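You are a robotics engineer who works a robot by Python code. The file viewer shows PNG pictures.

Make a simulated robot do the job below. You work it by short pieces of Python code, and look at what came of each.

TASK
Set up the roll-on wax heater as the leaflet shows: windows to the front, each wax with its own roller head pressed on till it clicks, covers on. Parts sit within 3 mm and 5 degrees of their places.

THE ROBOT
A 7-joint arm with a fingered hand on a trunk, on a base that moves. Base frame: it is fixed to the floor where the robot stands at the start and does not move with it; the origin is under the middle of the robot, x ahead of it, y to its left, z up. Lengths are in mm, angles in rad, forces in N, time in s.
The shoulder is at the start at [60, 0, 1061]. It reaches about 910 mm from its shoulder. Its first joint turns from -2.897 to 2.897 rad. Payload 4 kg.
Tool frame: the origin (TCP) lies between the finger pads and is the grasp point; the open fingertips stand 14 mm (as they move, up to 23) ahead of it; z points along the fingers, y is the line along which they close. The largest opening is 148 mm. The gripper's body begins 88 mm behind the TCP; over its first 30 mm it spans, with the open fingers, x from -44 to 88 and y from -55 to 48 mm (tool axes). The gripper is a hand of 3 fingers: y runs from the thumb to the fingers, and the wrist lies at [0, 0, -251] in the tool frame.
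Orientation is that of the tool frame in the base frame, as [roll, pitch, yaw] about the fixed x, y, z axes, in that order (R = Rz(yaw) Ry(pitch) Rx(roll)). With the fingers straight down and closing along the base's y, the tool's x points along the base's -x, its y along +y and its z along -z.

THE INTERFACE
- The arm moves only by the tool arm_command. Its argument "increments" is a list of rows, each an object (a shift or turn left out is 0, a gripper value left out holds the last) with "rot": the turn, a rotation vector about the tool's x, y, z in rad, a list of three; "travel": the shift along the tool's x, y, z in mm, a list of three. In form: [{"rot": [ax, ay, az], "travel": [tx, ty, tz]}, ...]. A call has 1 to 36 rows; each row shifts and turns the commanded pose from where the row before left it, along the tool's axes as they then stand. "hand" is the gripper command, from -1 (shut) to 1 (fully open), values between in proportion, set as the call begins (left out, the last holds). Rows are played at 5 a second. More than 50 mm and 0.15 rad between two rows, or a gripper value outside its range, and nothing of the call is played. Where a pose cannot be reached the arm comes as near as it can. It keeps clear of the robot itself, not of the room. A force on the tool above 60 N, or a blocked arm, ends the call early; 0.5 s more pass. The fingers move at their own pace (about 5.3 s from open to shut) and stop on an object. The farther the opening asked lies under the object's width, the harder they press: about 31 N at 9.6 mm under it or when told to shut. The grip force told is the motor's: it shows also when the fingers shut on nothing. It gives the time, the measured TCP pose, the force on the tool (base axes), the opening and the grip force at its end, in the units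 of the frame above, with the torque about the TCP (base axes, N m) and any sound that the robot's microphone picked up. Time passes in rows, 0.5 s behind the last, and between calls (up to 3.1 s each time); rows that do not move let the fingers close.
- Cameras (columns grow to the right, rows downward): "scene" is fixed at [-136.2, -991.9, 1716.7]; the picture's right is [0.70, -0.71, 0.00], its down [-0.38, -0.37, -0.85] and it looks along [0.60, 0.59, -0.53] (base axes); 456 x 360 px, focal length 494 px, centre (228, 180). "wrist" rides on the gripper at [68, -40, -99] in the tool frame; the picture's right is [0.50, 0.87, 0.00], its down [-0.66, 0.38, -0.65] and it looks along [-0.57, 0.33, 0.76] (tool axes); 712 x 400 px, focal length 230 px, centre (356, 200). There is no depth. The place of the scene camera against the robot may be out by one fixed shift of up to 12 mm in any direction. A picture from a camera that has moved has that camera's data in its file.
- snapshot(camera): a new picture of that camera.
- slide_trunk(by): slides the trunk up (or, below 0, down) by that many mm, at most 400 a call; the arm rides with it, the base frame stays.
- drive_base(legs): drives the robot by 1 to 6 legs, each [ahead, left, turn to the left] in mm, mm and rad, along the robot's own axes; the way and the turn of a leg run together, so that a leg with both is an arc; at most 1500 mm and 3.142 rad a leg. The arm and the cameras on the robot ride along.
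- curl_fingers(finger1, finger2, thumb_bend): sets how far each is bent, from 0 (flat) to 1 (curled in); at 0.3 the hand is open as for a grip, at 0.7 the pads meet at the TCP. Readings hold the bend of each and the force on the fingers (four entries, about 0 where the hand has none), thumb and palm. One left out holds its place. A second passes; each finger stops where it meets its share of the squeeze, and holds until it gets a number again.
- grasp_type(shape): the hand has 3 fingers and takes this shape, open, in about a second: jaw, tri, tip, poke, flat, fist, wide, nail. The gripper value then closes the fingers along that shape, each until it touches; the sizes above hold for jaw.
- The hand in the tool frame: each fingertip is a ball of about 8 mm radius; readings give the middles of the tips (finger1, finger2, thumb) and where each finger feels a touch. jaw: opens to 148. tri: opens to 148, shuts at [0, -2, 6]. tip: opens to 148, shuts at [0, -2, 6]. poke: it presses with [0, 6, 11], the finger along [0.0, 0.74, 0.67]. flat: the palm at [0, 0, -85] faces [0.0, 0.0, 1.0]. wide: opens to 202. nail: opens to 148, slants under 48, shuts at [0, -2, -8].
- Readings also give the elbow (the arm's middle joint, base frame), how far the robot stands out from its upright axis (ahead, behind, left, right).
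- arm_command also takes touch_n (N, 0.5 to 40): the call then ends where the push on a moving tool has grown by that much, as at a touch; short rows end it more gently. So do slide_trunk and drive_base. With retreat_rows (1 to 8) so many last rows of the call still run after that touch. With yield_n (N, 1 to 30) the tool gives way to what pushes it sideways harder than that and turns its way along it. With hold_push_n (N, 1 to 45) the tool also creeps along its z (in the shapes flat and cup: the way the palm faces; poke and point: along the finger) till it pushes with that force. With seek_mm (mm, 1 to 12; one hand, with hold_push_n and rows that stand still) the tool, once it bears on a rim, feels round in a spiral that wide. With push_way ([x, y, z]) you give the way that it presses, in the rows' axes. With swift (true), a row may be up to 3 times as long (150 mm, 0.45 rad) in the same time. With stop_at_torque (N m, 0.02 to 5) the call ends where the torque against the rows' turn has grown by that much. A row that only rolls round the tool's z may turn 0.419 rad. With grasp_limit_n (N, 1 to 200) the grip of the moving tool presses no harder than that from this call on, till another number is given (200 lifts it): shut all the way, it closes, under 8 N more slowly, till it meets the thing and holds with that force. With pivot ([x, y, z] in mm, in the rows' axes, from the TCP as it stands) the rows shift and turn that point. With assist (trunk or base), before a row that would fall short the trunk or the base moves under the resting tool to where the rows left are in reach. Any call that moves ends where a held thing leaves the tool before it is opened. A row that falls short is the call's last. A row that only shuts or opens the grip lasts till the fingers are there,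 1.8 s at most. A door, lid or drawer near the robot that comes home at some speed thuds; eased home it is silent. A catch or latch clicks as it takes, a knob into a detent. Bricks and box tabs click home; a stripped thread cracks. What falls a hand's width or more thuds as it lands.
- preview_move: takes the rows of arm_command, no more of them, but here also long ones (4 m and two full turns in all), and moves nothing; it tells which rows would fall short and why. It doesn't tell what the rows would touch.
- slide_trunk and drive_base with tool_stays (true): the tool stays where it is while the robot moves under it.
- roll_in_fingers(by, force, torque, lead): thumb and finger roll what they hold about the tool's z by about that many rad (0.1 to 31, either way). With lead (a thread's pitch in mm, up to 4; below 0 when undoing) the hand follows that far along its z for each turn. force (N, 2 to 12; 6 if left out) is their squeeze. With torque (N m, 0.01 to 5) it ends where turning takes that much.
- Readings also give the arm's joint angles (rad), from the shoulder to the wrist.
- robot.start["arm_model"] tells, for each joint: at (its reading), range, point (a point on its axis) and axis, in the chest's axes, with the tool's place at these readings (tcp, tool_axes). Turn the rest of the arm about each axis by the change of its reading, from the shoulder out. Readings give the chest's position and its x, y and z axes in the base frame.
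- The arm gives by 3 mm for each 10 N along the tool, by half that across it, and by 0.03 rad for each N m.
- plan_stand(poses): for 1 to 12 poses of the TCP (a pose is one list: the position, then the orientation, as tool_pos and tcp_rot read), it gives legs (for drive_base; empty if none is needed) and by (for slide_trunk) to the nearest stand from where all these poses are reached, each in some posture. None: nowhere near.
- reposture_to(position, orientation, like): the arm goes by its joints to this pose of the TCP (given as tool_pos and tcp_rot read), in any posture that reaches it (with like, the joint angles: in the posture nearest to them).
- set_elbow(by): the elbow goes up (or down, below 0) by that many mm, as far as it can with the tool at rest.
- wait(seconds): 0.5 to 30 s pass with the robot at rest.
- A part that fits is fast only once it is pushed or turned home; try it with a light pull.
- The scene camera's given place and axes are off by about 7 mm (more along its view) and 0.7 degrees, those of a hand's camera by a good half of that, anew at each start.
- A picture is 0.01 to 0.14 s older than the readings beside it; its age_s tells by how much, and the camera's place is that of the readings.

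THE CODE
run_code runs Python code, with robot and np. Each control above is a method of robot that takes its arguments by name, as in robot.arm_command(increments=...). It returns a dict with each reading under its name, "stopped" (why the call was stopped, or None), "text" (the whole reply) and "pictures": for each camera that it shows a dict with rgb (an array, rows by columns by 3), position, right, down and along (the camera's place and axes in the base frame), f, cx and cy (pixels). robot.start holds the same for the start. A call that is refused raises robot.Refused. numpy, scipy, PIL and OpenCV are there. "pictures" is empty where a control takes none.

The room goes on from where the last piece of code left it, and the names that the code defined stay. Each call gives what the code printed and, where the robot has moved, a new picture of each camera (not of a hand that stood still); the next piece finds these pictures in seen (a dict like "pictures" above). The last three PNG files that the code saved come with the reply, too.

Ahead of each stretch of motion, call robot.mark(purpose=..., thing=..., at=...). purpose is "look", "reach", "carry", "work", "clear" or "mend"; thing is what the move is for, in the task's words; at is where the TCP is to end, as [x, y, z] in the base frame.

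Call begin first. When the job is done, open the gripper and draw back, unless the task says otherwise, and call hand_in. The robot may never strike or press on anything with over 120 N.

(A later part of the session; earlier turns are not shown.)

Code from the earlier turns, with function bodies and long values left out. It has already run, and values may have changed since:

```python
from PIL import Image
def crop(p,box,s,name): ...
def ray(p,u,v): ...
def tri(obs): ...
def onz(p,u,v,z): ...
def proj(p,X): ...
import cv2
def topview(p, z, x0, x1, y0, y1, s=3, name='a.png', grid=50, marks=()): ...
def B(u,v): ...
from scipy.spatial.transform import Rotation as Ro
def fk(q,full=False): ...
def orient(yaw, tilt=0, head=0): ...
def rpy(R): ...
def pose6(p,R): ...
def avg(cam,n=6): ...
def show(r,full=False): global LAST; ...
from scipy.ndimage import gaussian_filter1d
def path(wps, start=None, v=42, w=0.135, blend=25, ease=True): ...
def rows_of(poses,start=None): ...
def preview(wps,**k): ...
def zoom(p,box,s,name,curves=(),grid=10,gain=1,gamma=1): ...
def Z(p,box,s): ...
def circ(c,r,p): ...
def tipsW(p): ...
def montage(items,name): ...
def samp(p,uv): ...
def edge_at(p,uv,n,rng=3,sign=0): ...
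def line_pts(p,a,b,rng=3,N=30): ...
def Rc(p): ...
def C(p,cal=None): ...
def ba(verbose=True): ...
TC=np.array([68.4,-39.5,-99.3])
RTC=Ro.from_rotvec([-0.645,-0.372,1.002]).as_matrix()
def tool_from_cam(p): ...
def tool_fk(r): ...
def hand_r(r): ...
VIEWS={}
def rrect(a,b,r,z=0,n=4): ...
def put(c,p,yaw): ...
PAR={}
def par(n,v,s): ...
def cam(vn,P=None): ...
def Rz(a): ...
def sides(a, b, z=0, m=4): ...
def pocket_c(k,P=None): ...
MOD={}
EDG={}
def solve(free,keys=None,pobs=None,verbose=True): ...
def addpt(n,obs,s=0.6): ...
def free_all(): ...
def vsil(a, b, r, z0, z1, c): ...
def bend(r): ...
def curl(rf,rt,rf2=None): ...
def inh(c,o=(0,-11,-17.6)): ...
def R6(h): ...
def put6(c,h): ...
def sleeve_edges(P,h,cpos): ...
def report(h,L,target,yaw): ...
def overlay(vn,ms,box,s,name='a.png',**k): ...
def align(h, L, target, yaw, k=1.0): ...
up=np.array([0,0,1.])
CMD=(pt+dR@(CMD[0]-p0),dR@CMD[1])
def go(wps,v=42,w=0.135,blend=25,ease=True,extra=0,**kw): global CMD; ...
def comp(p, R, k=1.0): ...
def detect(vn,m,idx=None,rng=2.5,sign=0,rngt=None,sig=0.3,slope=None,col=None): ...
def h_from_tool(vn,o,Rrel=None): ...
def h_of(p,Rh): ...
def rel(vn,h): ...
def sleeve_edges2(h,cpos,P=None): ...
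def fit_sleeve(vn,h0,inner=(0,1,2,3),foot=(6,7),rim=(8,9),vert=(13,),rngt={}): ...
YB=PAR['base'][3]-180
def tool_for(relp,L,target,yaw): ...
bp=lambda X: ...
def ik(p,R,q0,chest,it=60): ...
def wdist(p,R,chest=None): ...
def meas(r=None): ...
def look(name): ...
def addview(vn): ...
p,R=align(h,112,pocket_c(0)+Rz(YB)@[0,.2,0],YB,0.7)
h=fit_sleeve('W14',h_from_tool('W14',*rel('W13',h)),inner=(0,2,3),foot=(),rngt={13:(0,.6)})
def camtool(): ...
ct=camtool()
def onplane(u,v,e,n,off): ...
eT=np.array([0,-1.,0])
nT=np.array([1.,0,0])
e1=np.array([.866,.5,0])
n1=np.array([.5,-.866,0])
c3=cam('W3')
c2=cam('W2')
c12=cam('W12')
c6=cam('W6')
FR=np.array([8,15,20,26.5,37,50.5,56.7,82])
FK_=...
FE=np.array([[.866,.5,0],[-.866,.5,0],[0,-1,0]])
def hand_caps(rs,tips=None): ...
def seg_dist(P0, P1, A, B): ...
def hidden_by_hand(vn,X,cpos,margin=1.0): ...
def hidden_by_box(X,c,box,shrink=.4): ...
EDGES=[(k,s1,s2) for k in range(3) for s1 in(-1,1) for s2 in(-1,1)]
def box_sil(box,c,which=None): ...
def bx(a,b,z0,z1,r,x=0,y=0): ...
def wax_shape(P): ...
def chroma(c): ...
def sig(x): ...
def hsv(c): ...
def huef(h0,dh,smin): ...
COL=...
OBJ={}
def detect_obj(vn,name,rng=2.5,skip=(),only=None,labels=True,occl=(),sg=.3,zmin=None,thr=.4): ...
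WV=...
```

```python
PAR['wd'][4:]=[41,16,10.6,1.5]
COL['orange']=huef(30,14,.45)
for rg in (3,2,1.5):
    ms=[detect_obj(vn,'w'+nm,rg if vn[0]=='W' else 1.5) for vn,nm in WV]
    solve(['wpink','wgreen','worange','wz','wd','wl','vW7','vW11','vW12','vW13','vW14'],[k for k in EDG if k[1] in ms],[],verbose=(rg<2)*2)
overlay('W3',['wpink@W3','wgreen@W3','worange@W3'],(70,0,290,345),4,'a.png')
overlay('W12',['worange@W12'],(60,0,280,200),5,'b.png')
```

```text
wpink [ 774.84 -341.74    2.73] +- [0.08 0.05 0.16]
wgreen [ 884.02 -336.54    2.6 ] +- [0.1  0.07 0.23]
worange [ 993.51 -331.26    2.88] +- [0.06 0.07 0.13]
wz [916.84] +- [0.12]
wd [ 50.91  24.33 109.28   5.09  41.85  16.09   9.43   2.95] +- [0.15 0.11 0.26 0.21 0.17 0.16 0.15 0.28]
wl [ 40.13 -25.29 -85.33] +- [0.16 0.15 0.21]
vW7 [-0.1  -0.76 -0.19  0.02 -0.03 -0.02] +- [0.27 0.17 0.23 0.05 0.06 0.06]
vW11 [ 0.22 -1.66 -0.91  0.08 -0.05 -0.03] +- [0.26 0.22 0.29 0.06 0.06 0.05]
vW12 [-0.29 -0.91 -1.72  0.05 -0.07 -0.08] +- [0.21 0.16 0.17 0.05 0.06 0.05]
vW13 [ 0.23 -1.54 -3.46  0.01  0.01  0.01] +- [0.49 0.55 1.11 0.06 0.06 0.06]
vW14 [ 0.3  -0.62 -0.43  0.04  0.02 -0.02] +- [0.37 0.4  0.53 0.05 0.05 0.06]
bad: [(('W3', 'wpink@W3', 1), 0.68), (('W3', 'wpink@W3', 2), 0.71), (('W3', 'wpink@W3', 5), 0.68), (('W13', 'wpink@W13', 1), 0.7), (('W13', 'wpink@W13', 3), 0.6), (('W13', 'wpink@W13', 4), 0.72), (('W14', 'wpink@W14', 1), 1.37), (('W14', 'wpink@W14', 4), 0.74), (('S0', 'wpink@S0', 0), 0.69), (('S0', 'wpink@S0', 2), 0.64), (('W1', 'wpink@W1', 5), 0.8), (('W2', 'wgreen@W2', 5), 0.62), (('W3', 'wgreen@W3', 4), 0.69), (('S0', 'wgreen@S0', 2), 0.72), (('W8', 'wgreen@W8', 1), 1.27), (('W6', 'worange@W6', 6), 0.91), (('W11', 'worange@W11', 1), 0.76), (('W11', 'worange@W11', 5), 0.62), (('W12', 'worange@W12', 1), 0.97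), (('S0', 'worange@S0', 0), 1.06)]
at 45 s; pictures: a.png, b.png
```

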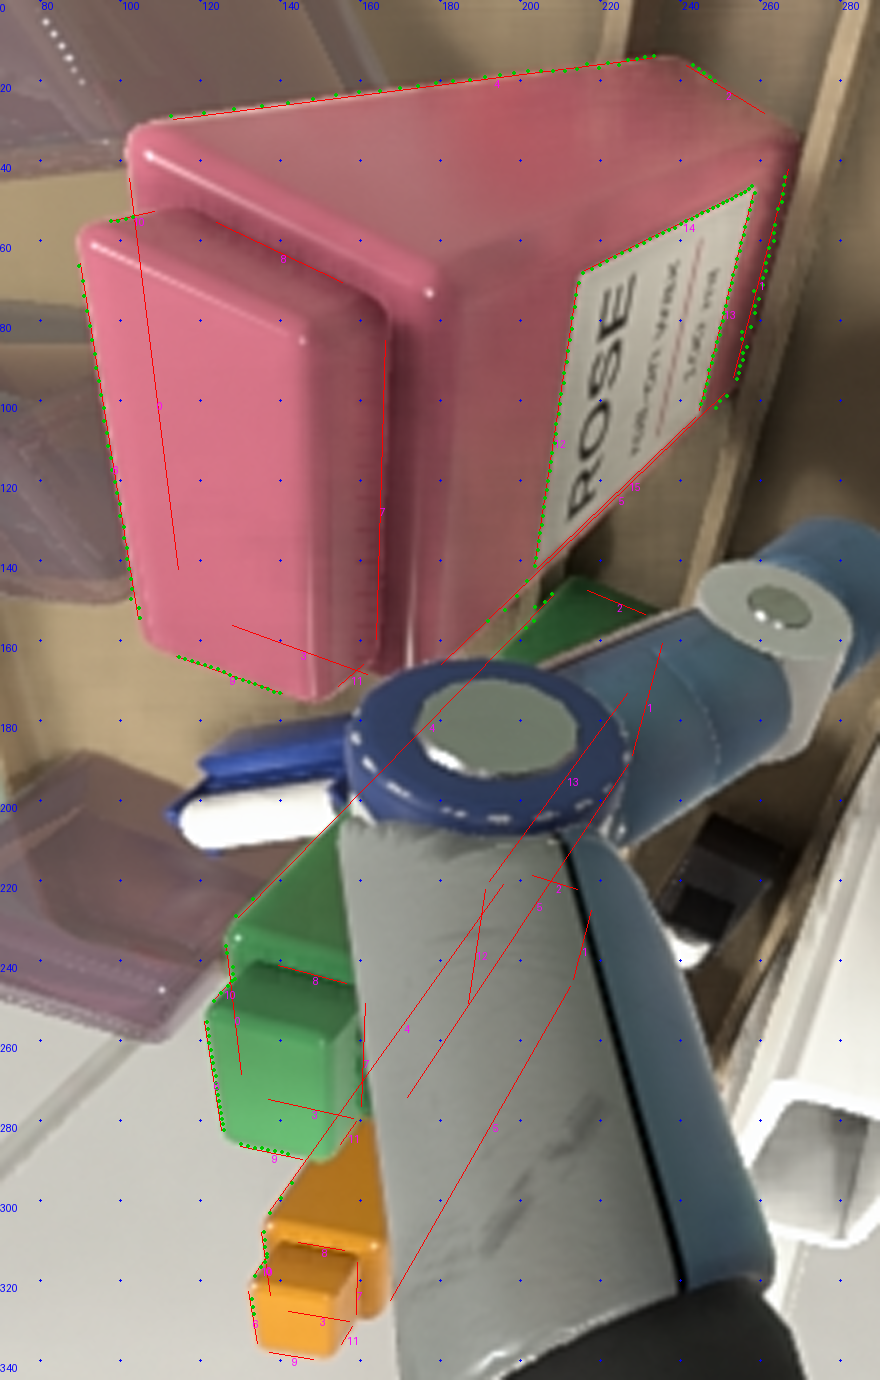

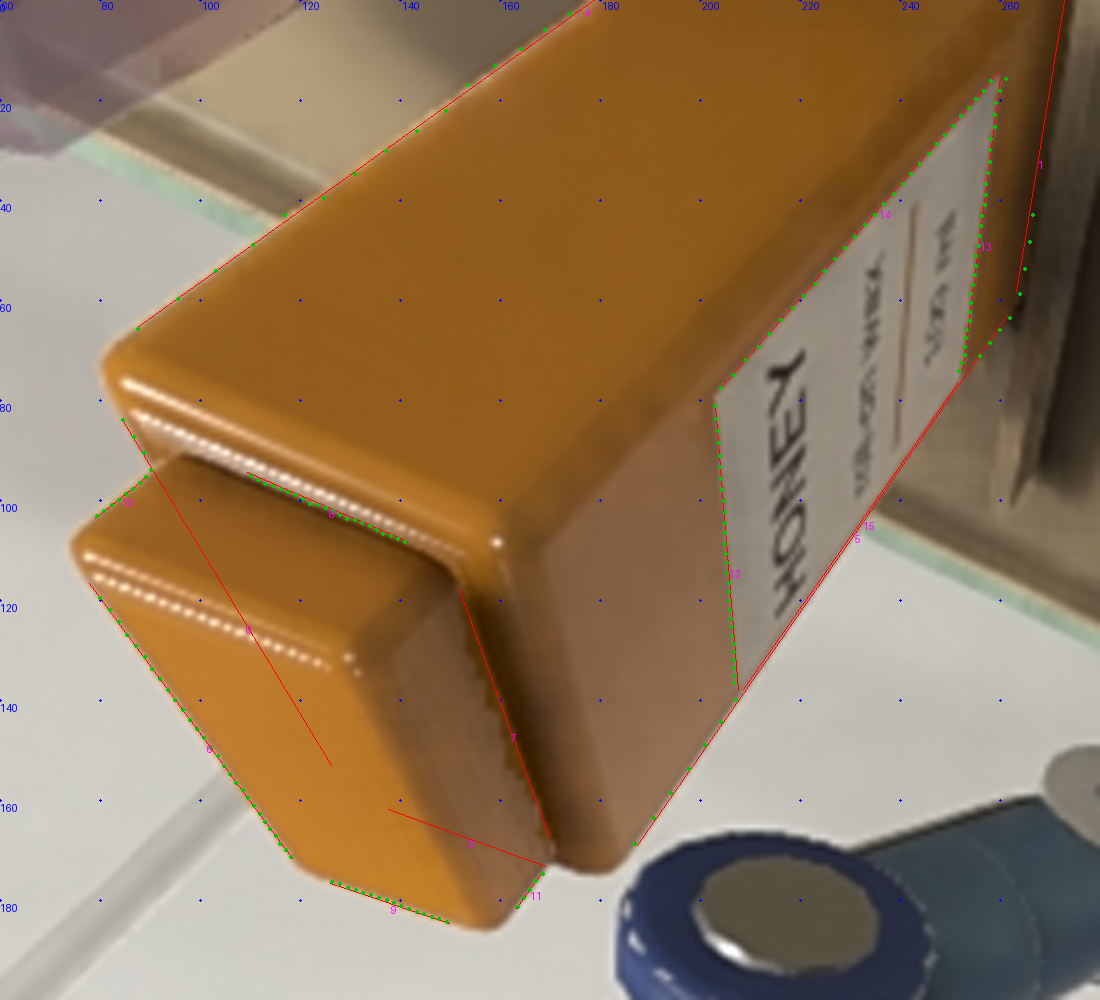

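```python
PAR['wd'][:4]=[50.3,24.1,109.5,4.2]
cS=cam('S0')
LBR=PAR['p_leaf'];LBL=onz(cS,145+70/7,70+597/7,LBR[2]);ex=(LBR-LBL);Wd=np.linalg.norm(ex);ex/=Wd
o,d=ray(cS,145+862/7,70+287/7);LTR=o+d*((LBR-o)@ex)/(d@ex);ey=LTR-LBR;Hd=np.linalg.norm(ey);ey/=Hd;print(LBL,LBR,LTR,Wd,Hd)
def leaf(vn,u0,u1,v0,v1,s,name):
    c=cam(vn);us=np.arange(u0,u1,1/s);vs=np.arange(v1,v0,-1/s)
    X=LBL+us[None,:,None]*ex+vs[:,None,None]*ey;uv=proj(c,X)-.5
    im=cv2.remap(np.asarray(c['rgb'],np.float32),uv[...,0].astype(np.float32),uv[...,1].astype(np.float32),cv2.INTER_CUBIC)
    Image.fromarray(im.clip(0,255).astype(np.uint8)).save(name)
leaf('W4',170,Wd,0,Hd,4.5,'a.png');leaf('W8',230,Wd,0,180,6,'b.png')
```

```text
[822.341 372.144 803.432] [842.198 -44.272 803.432] [ 992.279  -37.115 1061.432] 416.88943313545184 298.56268788575693
at 45 s; pictures: a.png, b.png
```

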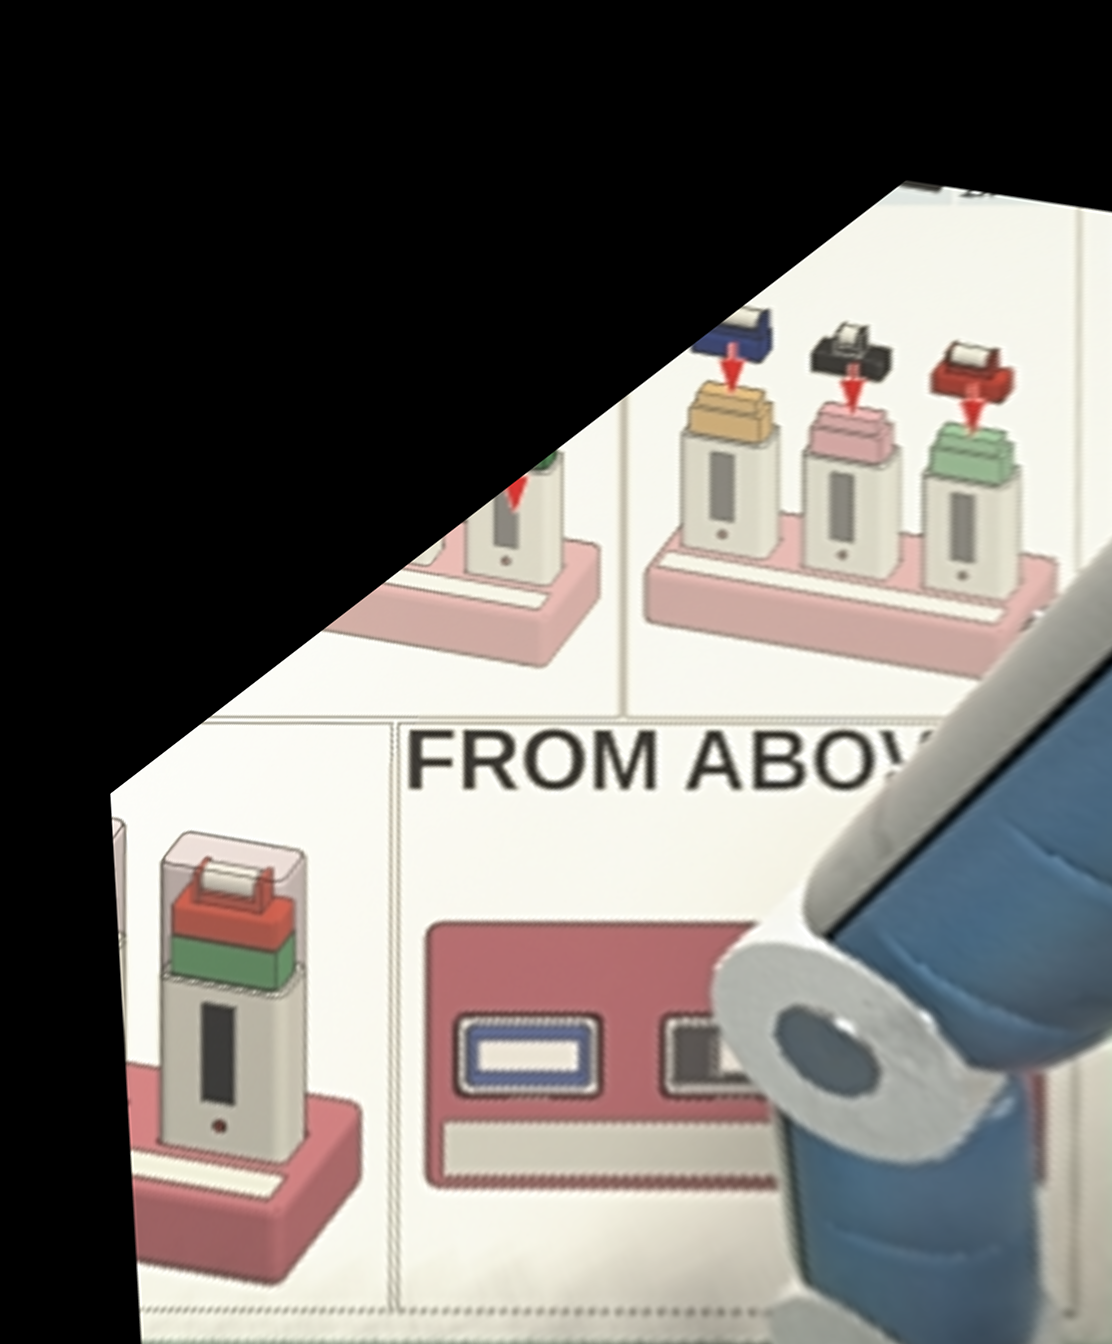

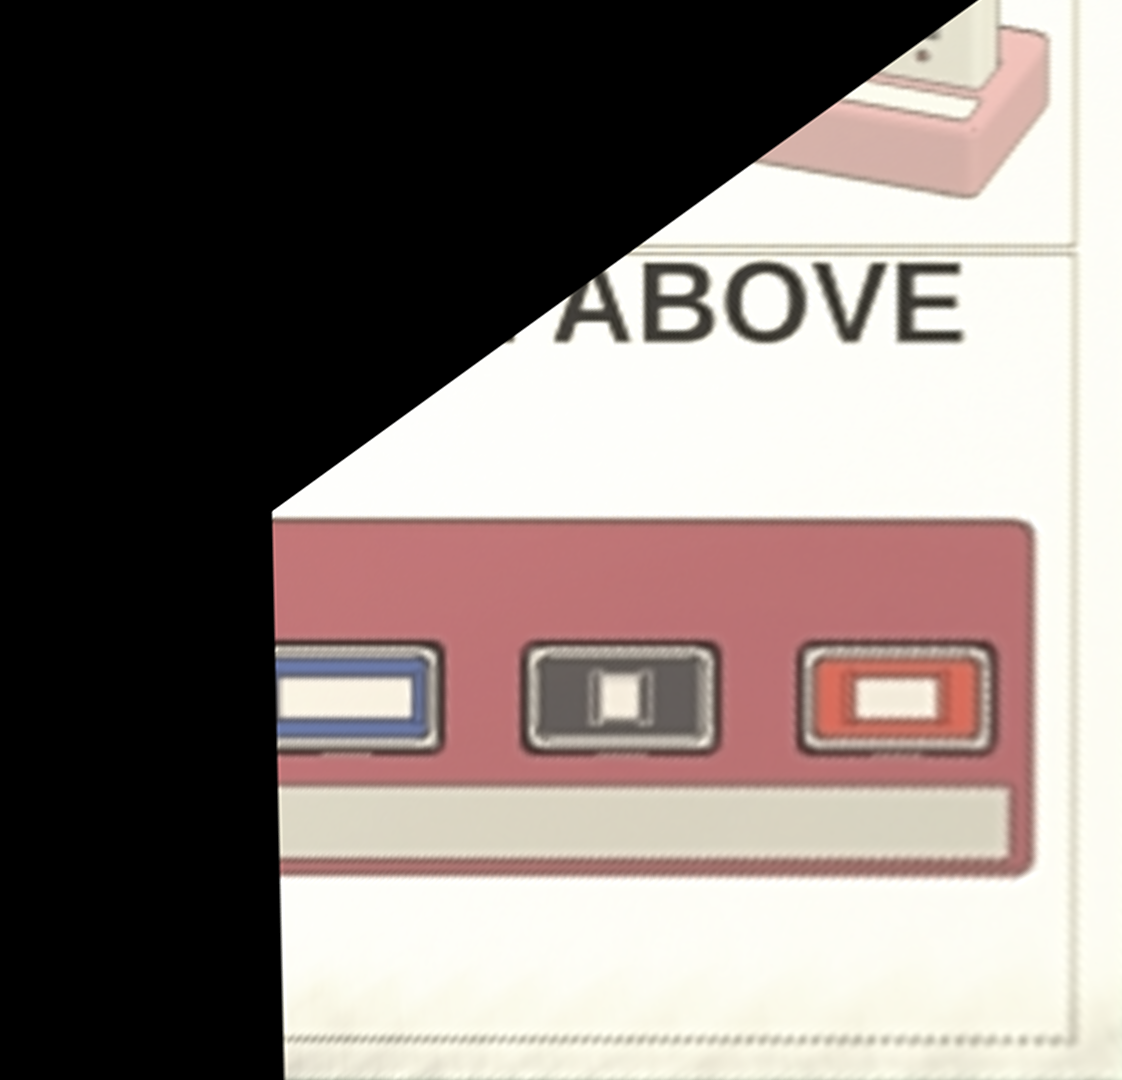

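```python
p0,R0=CMD
robot.mark(purpose='clear',thing='third heater sleeve',at=[p0[0],p0[1],975])
curl(35,46)
R=orient(2.8-180);t=np.array([*PAR['wpink'][:2],906.5])-R@[0,-10,6]
wp=[([p0[0],p0[1],980],R0),([t[0],t[1],972],R),([t[0],t[1],948],R)]
preview(wp+[(t,R)])
robot.mark(purpose='reach',thing='rose wax',at=t.tolist())
go(wp,blend=20)
W15,S15=look('15')
def fit_obj(vn,shape,col,h0,sd=(3,3,3,3,3,3),rngs=(5,3,2),tag='',**k):
    n='h_'+vn+tag;par(n,h0,sd);OBJ[n]=(shape,lambda P:P[n],col)
    for rg in rngs:
        m=detect_obj(vn,n,rg,**k);solve([n],[q for q in EDG if q[1]==m],[],verbose=rg==rngs[-1])
    return PAR[n],m
h,m=fit_obj('W15',wax_shape,'pink',[*PAR['wpink'][:2],916.8,0,0,2.8-180],sd=(3,3,1,.1,.1,1));print(PAR['wpink'])
overlay('W15',[m],(220,20,500,260),4)
crop(S15,(160,140,250,240),9,'b.png')
```

```text
clock: 46.0 | tool_pos: [681.3, -85.7, 903.4] | tcp_rot: [-3.111, 0.324, 1.194] | contact_force: [-0.4, 0.1, -0.5] | mean force: [-0.05, 0.03, 0.66] | ft_torque: [0.0, 0.01, -0.02] | opening: 57.5 | grip_force: 0.0 | bend: [0.55, 0.55, 0.49] | finger forces: [0.1, 0.0, 0.0, 0.0, 0.0, 0.0] | fingertips: [[32.3, 17.8, 6.2], [-31.2, 17.6, 4.3], [-0.1, -46.9, 6.1]] | joint angles: [-1.189, 0.962, -1.168, 1.669, 0.621, 1.285, 0.265] | chest position: [214.7, -225.4, 1062.2]
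14 rows
every row is in reach
fingertips at the last pose, as now bent (base frame): [[808.0, -369.0, 906.0], [745.0, -371.0, 907.0], [773.0, -305.0, 906.0]]
clock: 49.2 | tool_pos: [775.5, -351.6, 948.3] | tcp_rot: [3.141, 0.006, 0.046] | contact_force: [-0.6, 0.2, 0.2] | ft_torque: [-0.03, -0.01, -0.02] | opening: 57.2 | grip_force: 0.1 | bend: [0.55, 0.55, 0.49] | finger forces: [0.0, 0.0, 0.0, 0.0, 0.1, 0.1] | fingertips: [[31.1, 17.4, 5.7], [-31.2, 17.6, 4.3], [-0.1, -46.9, 6.1]] | joint angles: [-0.466, 0.969, -1.264, 1.487, 0.927, 1.372, 0.67] | joints allow a turn about the tool's z of: [2.443, -4.887] | chest position: [214.1, -226.0, 1060.4]
  rows 13 at [ 774.998 -352.148  947.948] err [-0.329 -0.42  -0.052] [-0.02  0.34 -0.16]
h_W15 [ 775.13 -342.61  917.93    0.16    0.02 -176.92] +- [0.27 0.18 0.44 0.09 0.09 0.38]
bad: [(('W15', 'h_W15@W15', 0), 1.26)]
[ 774.839 -341.739    2.734]
at 49 s; pictures: scene, wrist, a.png, b.png
```

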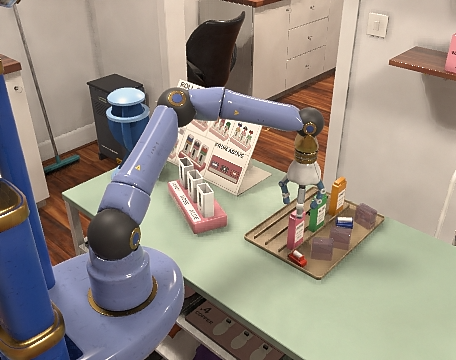

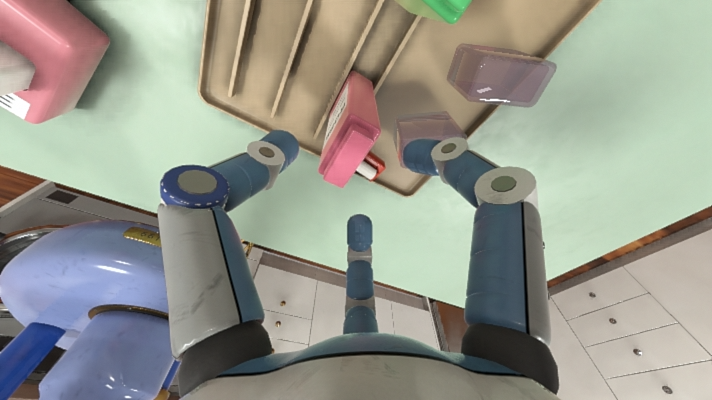

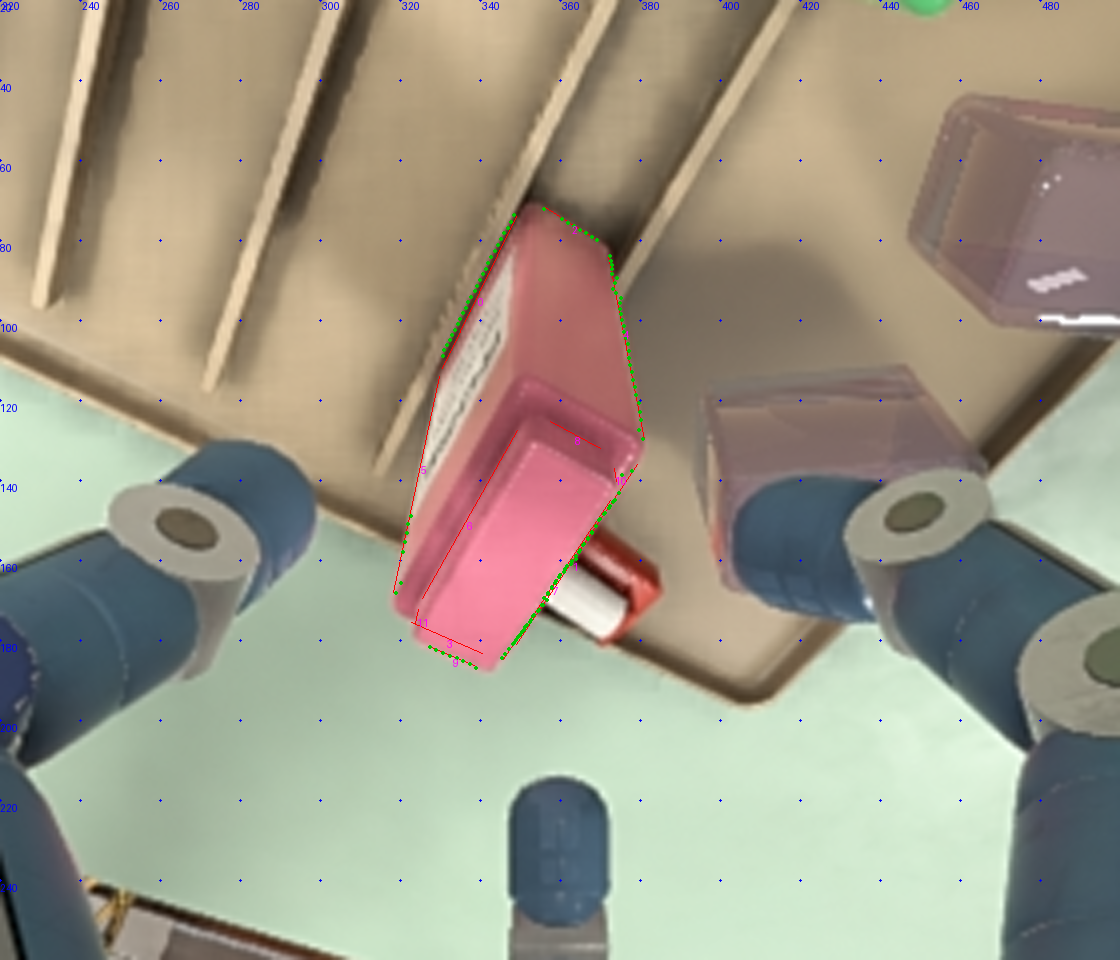

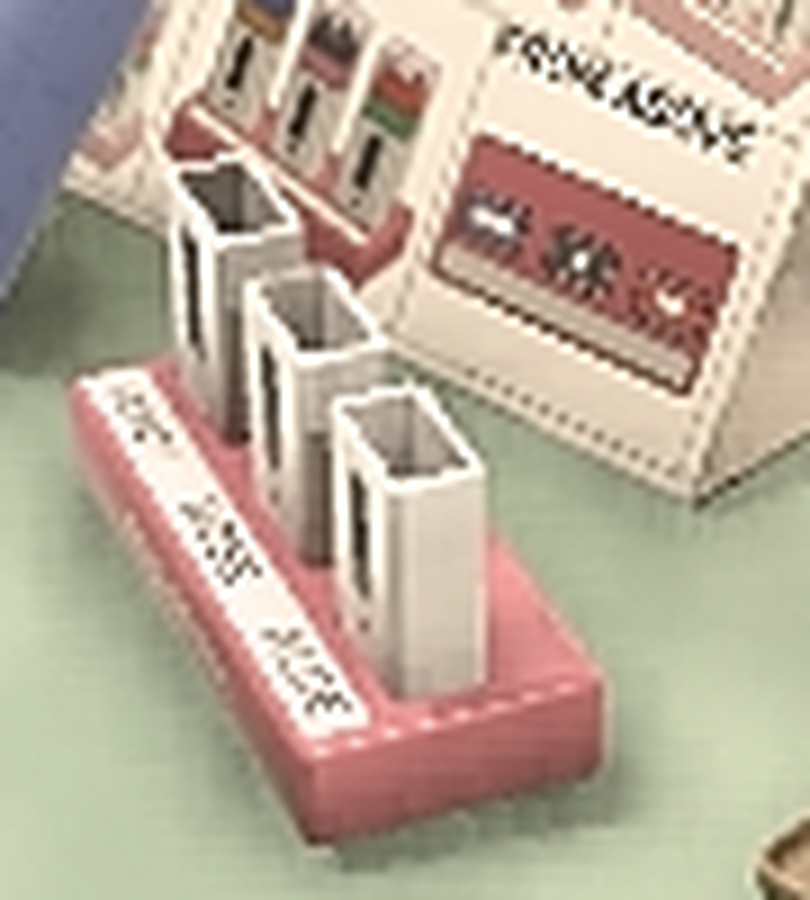

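```python
R=orient(2.8-180);t=np.array([775,-342.1,907])-R@[0,-10,6]
go([comp(t,R,.6)],v=20)
curl(16,25)
W16,S16=look('16')
h,m=fit_obj('W16',wax_shape,'pink',h,zmin=815);print(put6(np.array([0,0,-109.5]),h))
overlay('W16',[m],(260,50,440,260),5)
```

```text
clock: 50.5 | tool_pos: [775.1, -353.1, 912.1] | tcp_rot: [3.141, 0.006, 0.046] | contact_force: [0.0, -0.6, -0.5] | ft_torque: [0.03, -0.01, -0.01] | opening: 57.2 | grip_force: 0.2 | bend: [0.55, 0.55, 0.49] | finger forces: [0.1, 0.0, 0.0, 0.1, 0.0, 0.0] | fingertips: [[31.1, 17.4, 5.7], [-31.2, 17.6, 4.3], [-0.1, -46.9, 6.1]] | joint angles: [-0.463, 1.019, -1.234, 1.527, 0.977, 1.311, 0.639] | joints allow a turn about the tool's z of: [2.443, -4.887] | chest position: [214.9, -224.5, 1062.0]
  rows 4 at [ 774.921 -353.33   912.846] err [-0.764 -1.494 -0.185] [-0.07  0.52 -0.29]
clock: 51.7 | tool_pos: [775.1, -353.2, 912.1] | tcp_rot: [3.139, 0.006, 0.046] | contact_force: [0.6, 0.0, 0.4] | mean force: [0.18, 0.09, 0.29] | ft_torque: [0.03, -0.02, 0.02] | opening: 23.3 | grip_force: 5.4 | bend: [0.66, 0.66, 0.6] | finger forces: [2.5, 2.5, 0.1, 0.1, 5.0, 0.1] | fingertips: [[12.6, 8.2, 6.6], [-12.7, 7.9, 6.2], [0.1, -27.9, 6.2]] | touch: [[13.9, 2.1, 5.6], [-12.8, 2.2, 6.4], [-0.4, -22.9, 5.9]] | joint angles: [-0.464, 1.019, -1.234, 1.527, 0.979, 1.311, 0.639] | chest position: [215.0, -224.6, 1062.0]
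h_W16 [ 773.15 -345.24  914.9    -3.21    2.54 -177.59] +- [0.74 0.39 0.77 0.82 0.94 0.7 ]
bad: [(('W16', 'h_W16@W16', 5), 1.04)]
[ 768.293 -351.369  805.679]
at 52 s; pictures: scene, wrist, a.png
```

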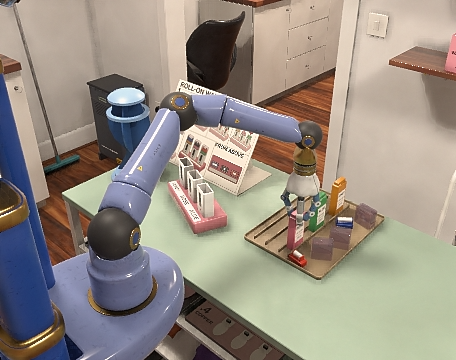

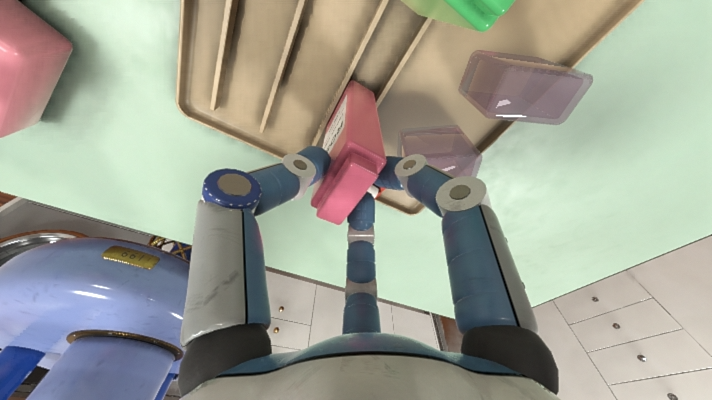

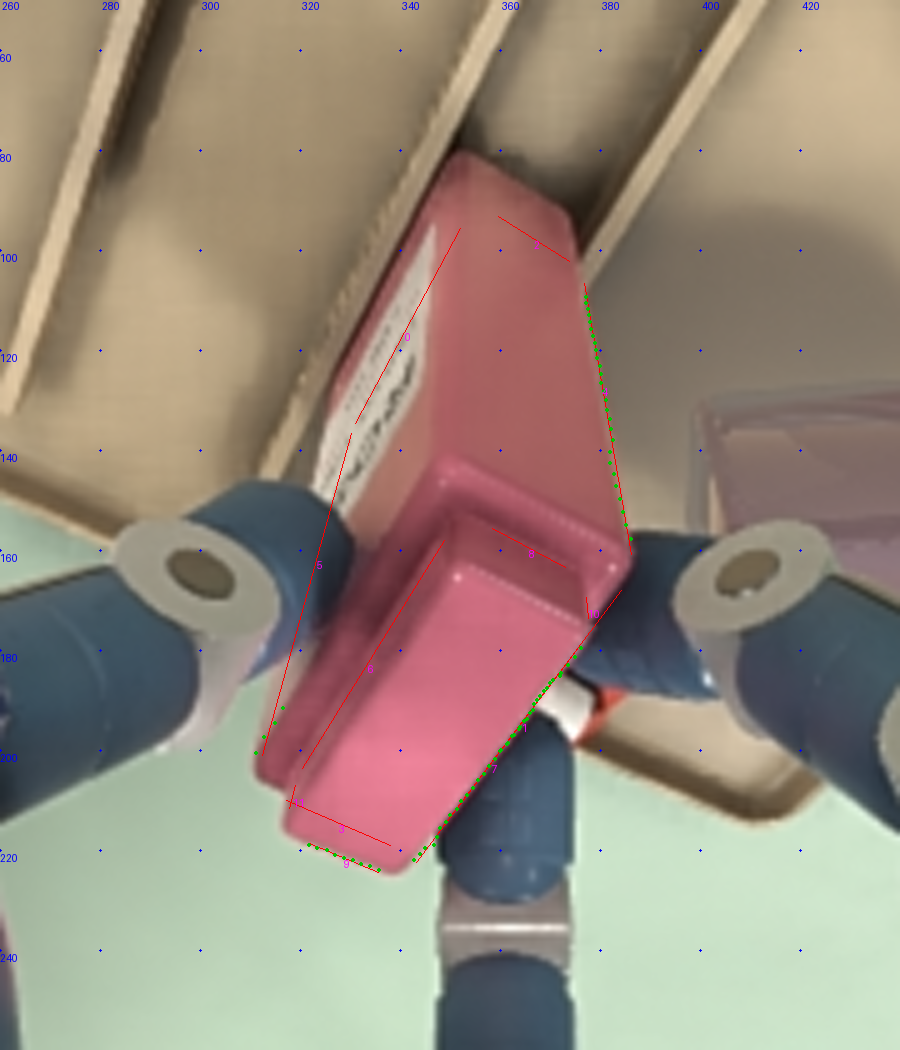

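```python
import inspect
def detect_obj(vn,name,rng=2.5,skip=(),only=None,labels=True,occl=(),sg=.3,zmin=None,thr=.4,nofootside=False,lthr=.07):
    shape,pose,col=OBJ[name];c=cam(vn);h=pose(PAR);cl=R6(h).T@(c['position']-h[:3]);boxes,lines=shape(PAR);m=name+'@'+vn
    for k in [k for k in EDG if k[1]==m]:EDG.pop(k)
    segs={(b,e):s for b,B in enumerate(boxes) for e,s in box_sil(B,cl).items()}
    if labels: segs.update({k:s for k,s in lines.items() if k[1]*(cl[1]-s[0][1])/np.linalg.norm(cl-s[0])>lthr})
    keys=list(segs)
    def f(P):
        boxes,lines=shape(P)
        return put6(np.array([lines[k][:2] if k[0]=='L' else box_sil(boxes[k[0]],cl,[k[1]])[k[1]][:2] for k in keys]),pose(P))
    MOD[m]=f
    for i,k in enumerate(keys):
        if i in skip or (only is not None and i not in only):continue
        if nofootside and k[0]==0 and k[1][0]==0 and k[1][2]==-1: continue
        A,B,n3=segs[k];a,b=proj(c,put6(np.array([A,B]),h));L=np.linalg.norm(b-a)
        if k[0]=='L' and n3[0]*cl[0]<0 and abs(cl[1])/np.linalg.norm(cl)<.6: continue
        if L<2 or min((put6(np.array([A,B]),h)-c['position'])@c['along'])<10:continue
        N=int(np.clip(L/1.5,3,30));Xl=A+np.linspace(0,1,N)[:,None]*(B-A);X=put6(Xl,h);uv=proj(c,X)
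        ok=(uv[:,0]>3)&(uv[:,1]>3)&(uv[:,0]<c['cx']*2-3)&(uv[:,1]<c['cy']*2-3)&~hidden_by_hand(vn,X,c['position'])
        if zmin is not None: ok&=X[:,2]>zmin
        for bi,Bx in enumerate(boxes):
            if bi!=k[0]: ok&=~hidden_by_box(Xl,cl,Bx)
        for Bx,ho in occl: ok&=~hidden_by_box((X-ho[:3])@R6(ho),R6(ho).T@(c['position']-ho[:3]),Bx,-1.5)
        if ok.sum()<3:continue
        uv=uv[ok];d=(b-a)/L;n=np.array([-d[1],d[0]])
        if n@(proj(c,put6((A+B)/2+n3,h))-proj(c,put6((A+B)/2,h)))<0:n=-n
        t=np.arange(-rng,rng+.01,.125);Pq=uv[:,None]+t[None,:,None]*n
        g=np.linalg.norm(samp(c,Pq+.7*n)-samp(c,Pq-.7*n),axis=-1)
        cf=col[k[0]] if isinstance(col,(list,tuple)) and k[0]!='L' else col
        if cf=='none':continue
        w=COL[cf](samp(c,Pq-1.8*n))-COL[cf](samp(c,Pq+1.8*n)) if cf else np.ones_like(g)
        if k[0]=='L' and cf:w=-w
        w=np.clip(w/.5,0.03,1);g2=gaussian_filter1d(g*w,2.5,axis=1,mode='nearest');j=g2.argmax(1);ii=np.arange(len(j))
        good=(j>0)&(j<len(t)-1)&(w[ii,j]>thr)&(g[ii,j]>8)
        if good.sum()>=3: EDG[(vn,m,i)]=(Pq[ii,j][good],sg*np.sqrt(max(good.sum(),8)/2))
    return m
curl(13,21.5)
W16,S16=look('16')
h,m=fit_obj('W16',wax_shape,'pink',PAR['h_W15'],nofootside=True);print(put6(np.array([0,0,-109.5]),h))
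overlay('W16',[m],(260,50,440,260),5)
```

```text
clock: 52.8 | tool_pos: [775.2, -352.8, 913.4] | tcp_rot: [3.141, 0.002, 0.045] | contact_force: [-0.4, -1.5, 2.9] | mean force: [0.06, -0.38, 2.09] | ft_torque: [-0.06, 0.0, 0.01] | opening: 21.1 | grip_force: 17.2 | bend: [0.65, 0.65, 0.62] | finger forces: [8.5, 9.0, 0.1, 0.0, 17.0, 0.0] | fingertips: [[11.1, 9.3, 7.9], [-12.1, 9.2, 7.6], [-0.4, -24.8, 7.8]] | touch: [[12.7, 2.2, 7.8], [-12.2, 3.3, 7.8], [0.1, -21.4, 7.3]] | joint angles: [-0.464, 1.016, -1.234, 1.531, 0.981, 1.309, 0.635] | chest position: [214.8, -224.5, 1062.0]
h_W16 [ 774.57 -345.59  917.23    0.21   -0.23 -177.66] +- [0.46 0.24 0.46 0.16 0.24 0.29]
bad: []
[ 775.008 -345.192  807.732]
at 53 s; pictures: scene, wrist, a.png
```

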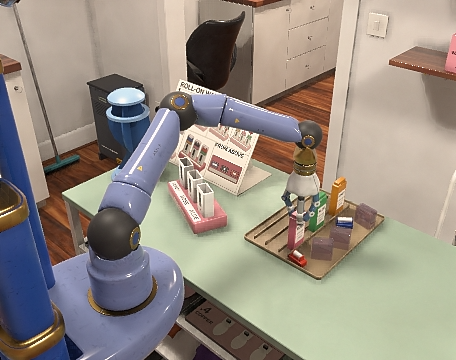

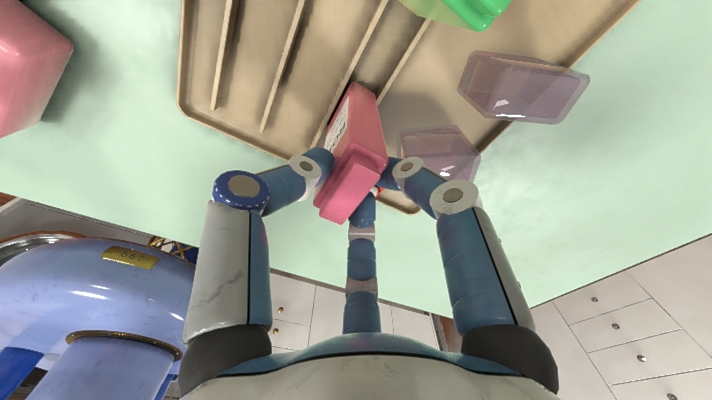

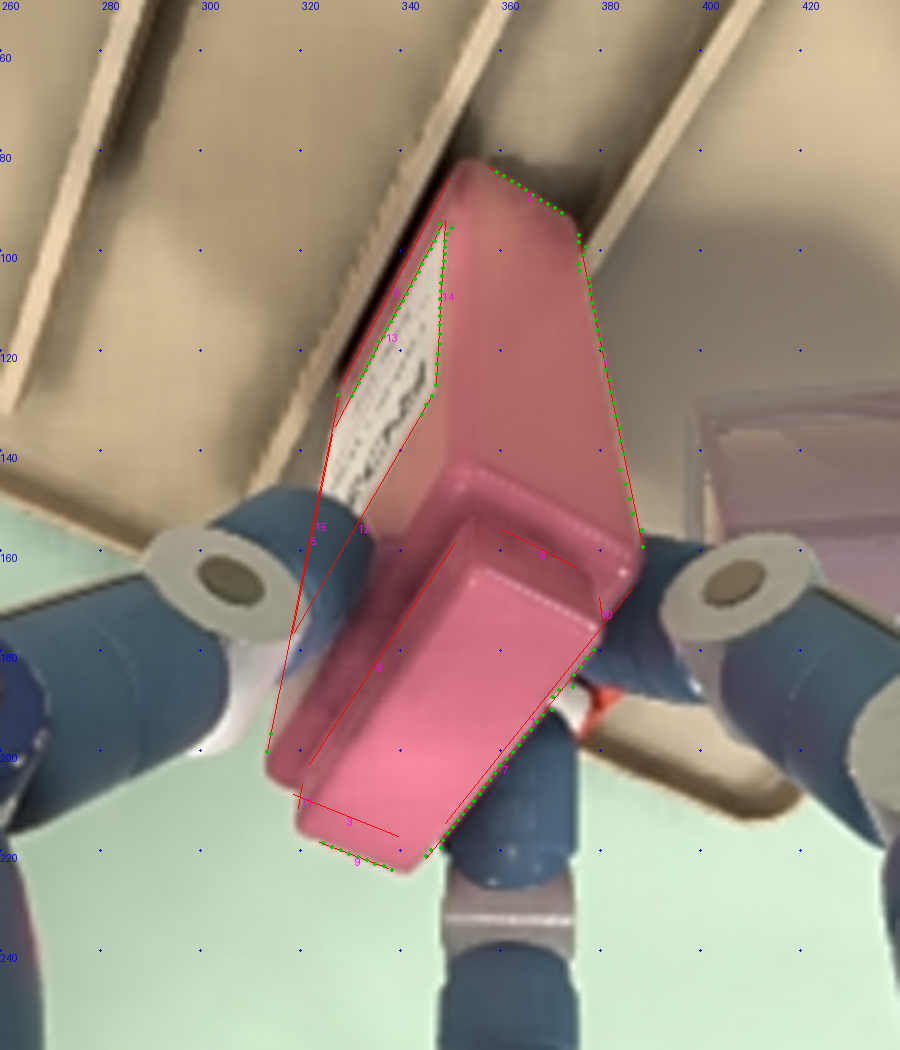

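```python
ZS=928.0;WL=109.5
PAR['base'][:2]=[700.1,-1.5]
def mouth(k): return np.array([*pocket_c(k)[:2],ZS])
RL=rel('W16',h);t,R=tool_for(RL,WL,mouth(1),YB)
p0=CMD[0]
wp=[(p0+60*up,CMD[1]),(t+[25,-115,30],R),(t+30*up,R),(t+9*up,R)]
wp[1]=(wp[1][0],CMD[1]@Ro.from_rotvec(.7*Ro.from_matrix(CMD[1].T@R).as_rotvec()).as_matrix())
preview(wp)
robot.mark(purpose='carry',thing='rose wax',at=(t-90*up).tolist())
go(wp,blend=30)
W17,S17=look('17')
h,m=fit_obj('W17',wax_shape,'pink',h_from_tool('W17',*RL));print(RL[0],rel('W17',h)[0]);report(h,WL,mouth(1),YB)
for k in range(3):
    par('m%d'%k,[*mouth(k),YB],[2,2,.4,.7])
    MOD['m%d'%k]=lambda P,k=k:put(np.concatenate([sides(*P['sd'][:2]),sides(*P['sd'][2:4],P['sd'][6],6)]),P['m%d'%k][:3],P['m%d'%k][3])
overlay('W17',[m,'m0','m1','m2','strip'],(270,0,440,230),6)
zoom(cam('W17'),(300,50,410,160),10,'b.png',grid=20)
```

```text
13 rows
every row is in reach
fingertips at the last pose, as now bent (base frame): [[722.0, 3.0, 1034.0], [713.0, -19.0, 1035.0], [686.0, 5.0, 1035.0]]
clock: 55.8 | tool_pos: [708.4, -3.9, 1042.5] | tcp_rot: [3.134, 0.006, 1.198] | contact_force: [-0.1, -0.4, -0.9] | ft_torque: [0.0, -0.05, -0.02] | opening: 21.2 | grip_force: 17.2 | bend: [0.65, 0.65, 0.62] | finger forces: [8.6, 8.7, 0.1, 0.0, 17.4, 0.0] | fingertips: [[11.1, 9.3, 7.9], [-12.4, 8.9, 8.6], [-0.4, -24.8, 7.8]] | touch: [[11.6, 4.2, 7.9], [-13.6, 2.7, 8.1], [0.5, -21.6, 7.4]] | joint angles: [-1.239, 0.735, -1.265, 1.459, 0.691, 1.449, 0.344] | joints allow a turn about the tool's z of: [2.967, -3.665] | chest position: [214.2, -226.4, 1061.8]
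  rows 13 at [ 708.481   -3.757 1043.295] err [ 0.991  0.677 -0.098] [-0.09 -0.12 -0.27]
h_W17 [ 701.22   -0.89 1046.33    0.09    0.37 -112.08] +- [0.09 0.43 0.41 0.25 0.21 0.36]
bad: [(('W17', 'h_W17@W17', 0), 0.99), (('W17', 'h_W17@W17', 12), 0.66), (('W17', 'h_W17@W17', 14), 0.79)]
[ 0.064 -7.939 -3.139] [ 0.004 -7.789 -3.086]
foot [700.505  -0.724 936.833] off target (along, across, up) [-0.87   0.094  8.833] tilt [0.089 0.373] yaw off -0.703771330226374
at 56 s; pictures: scene, wrist, a.png, b.png
```

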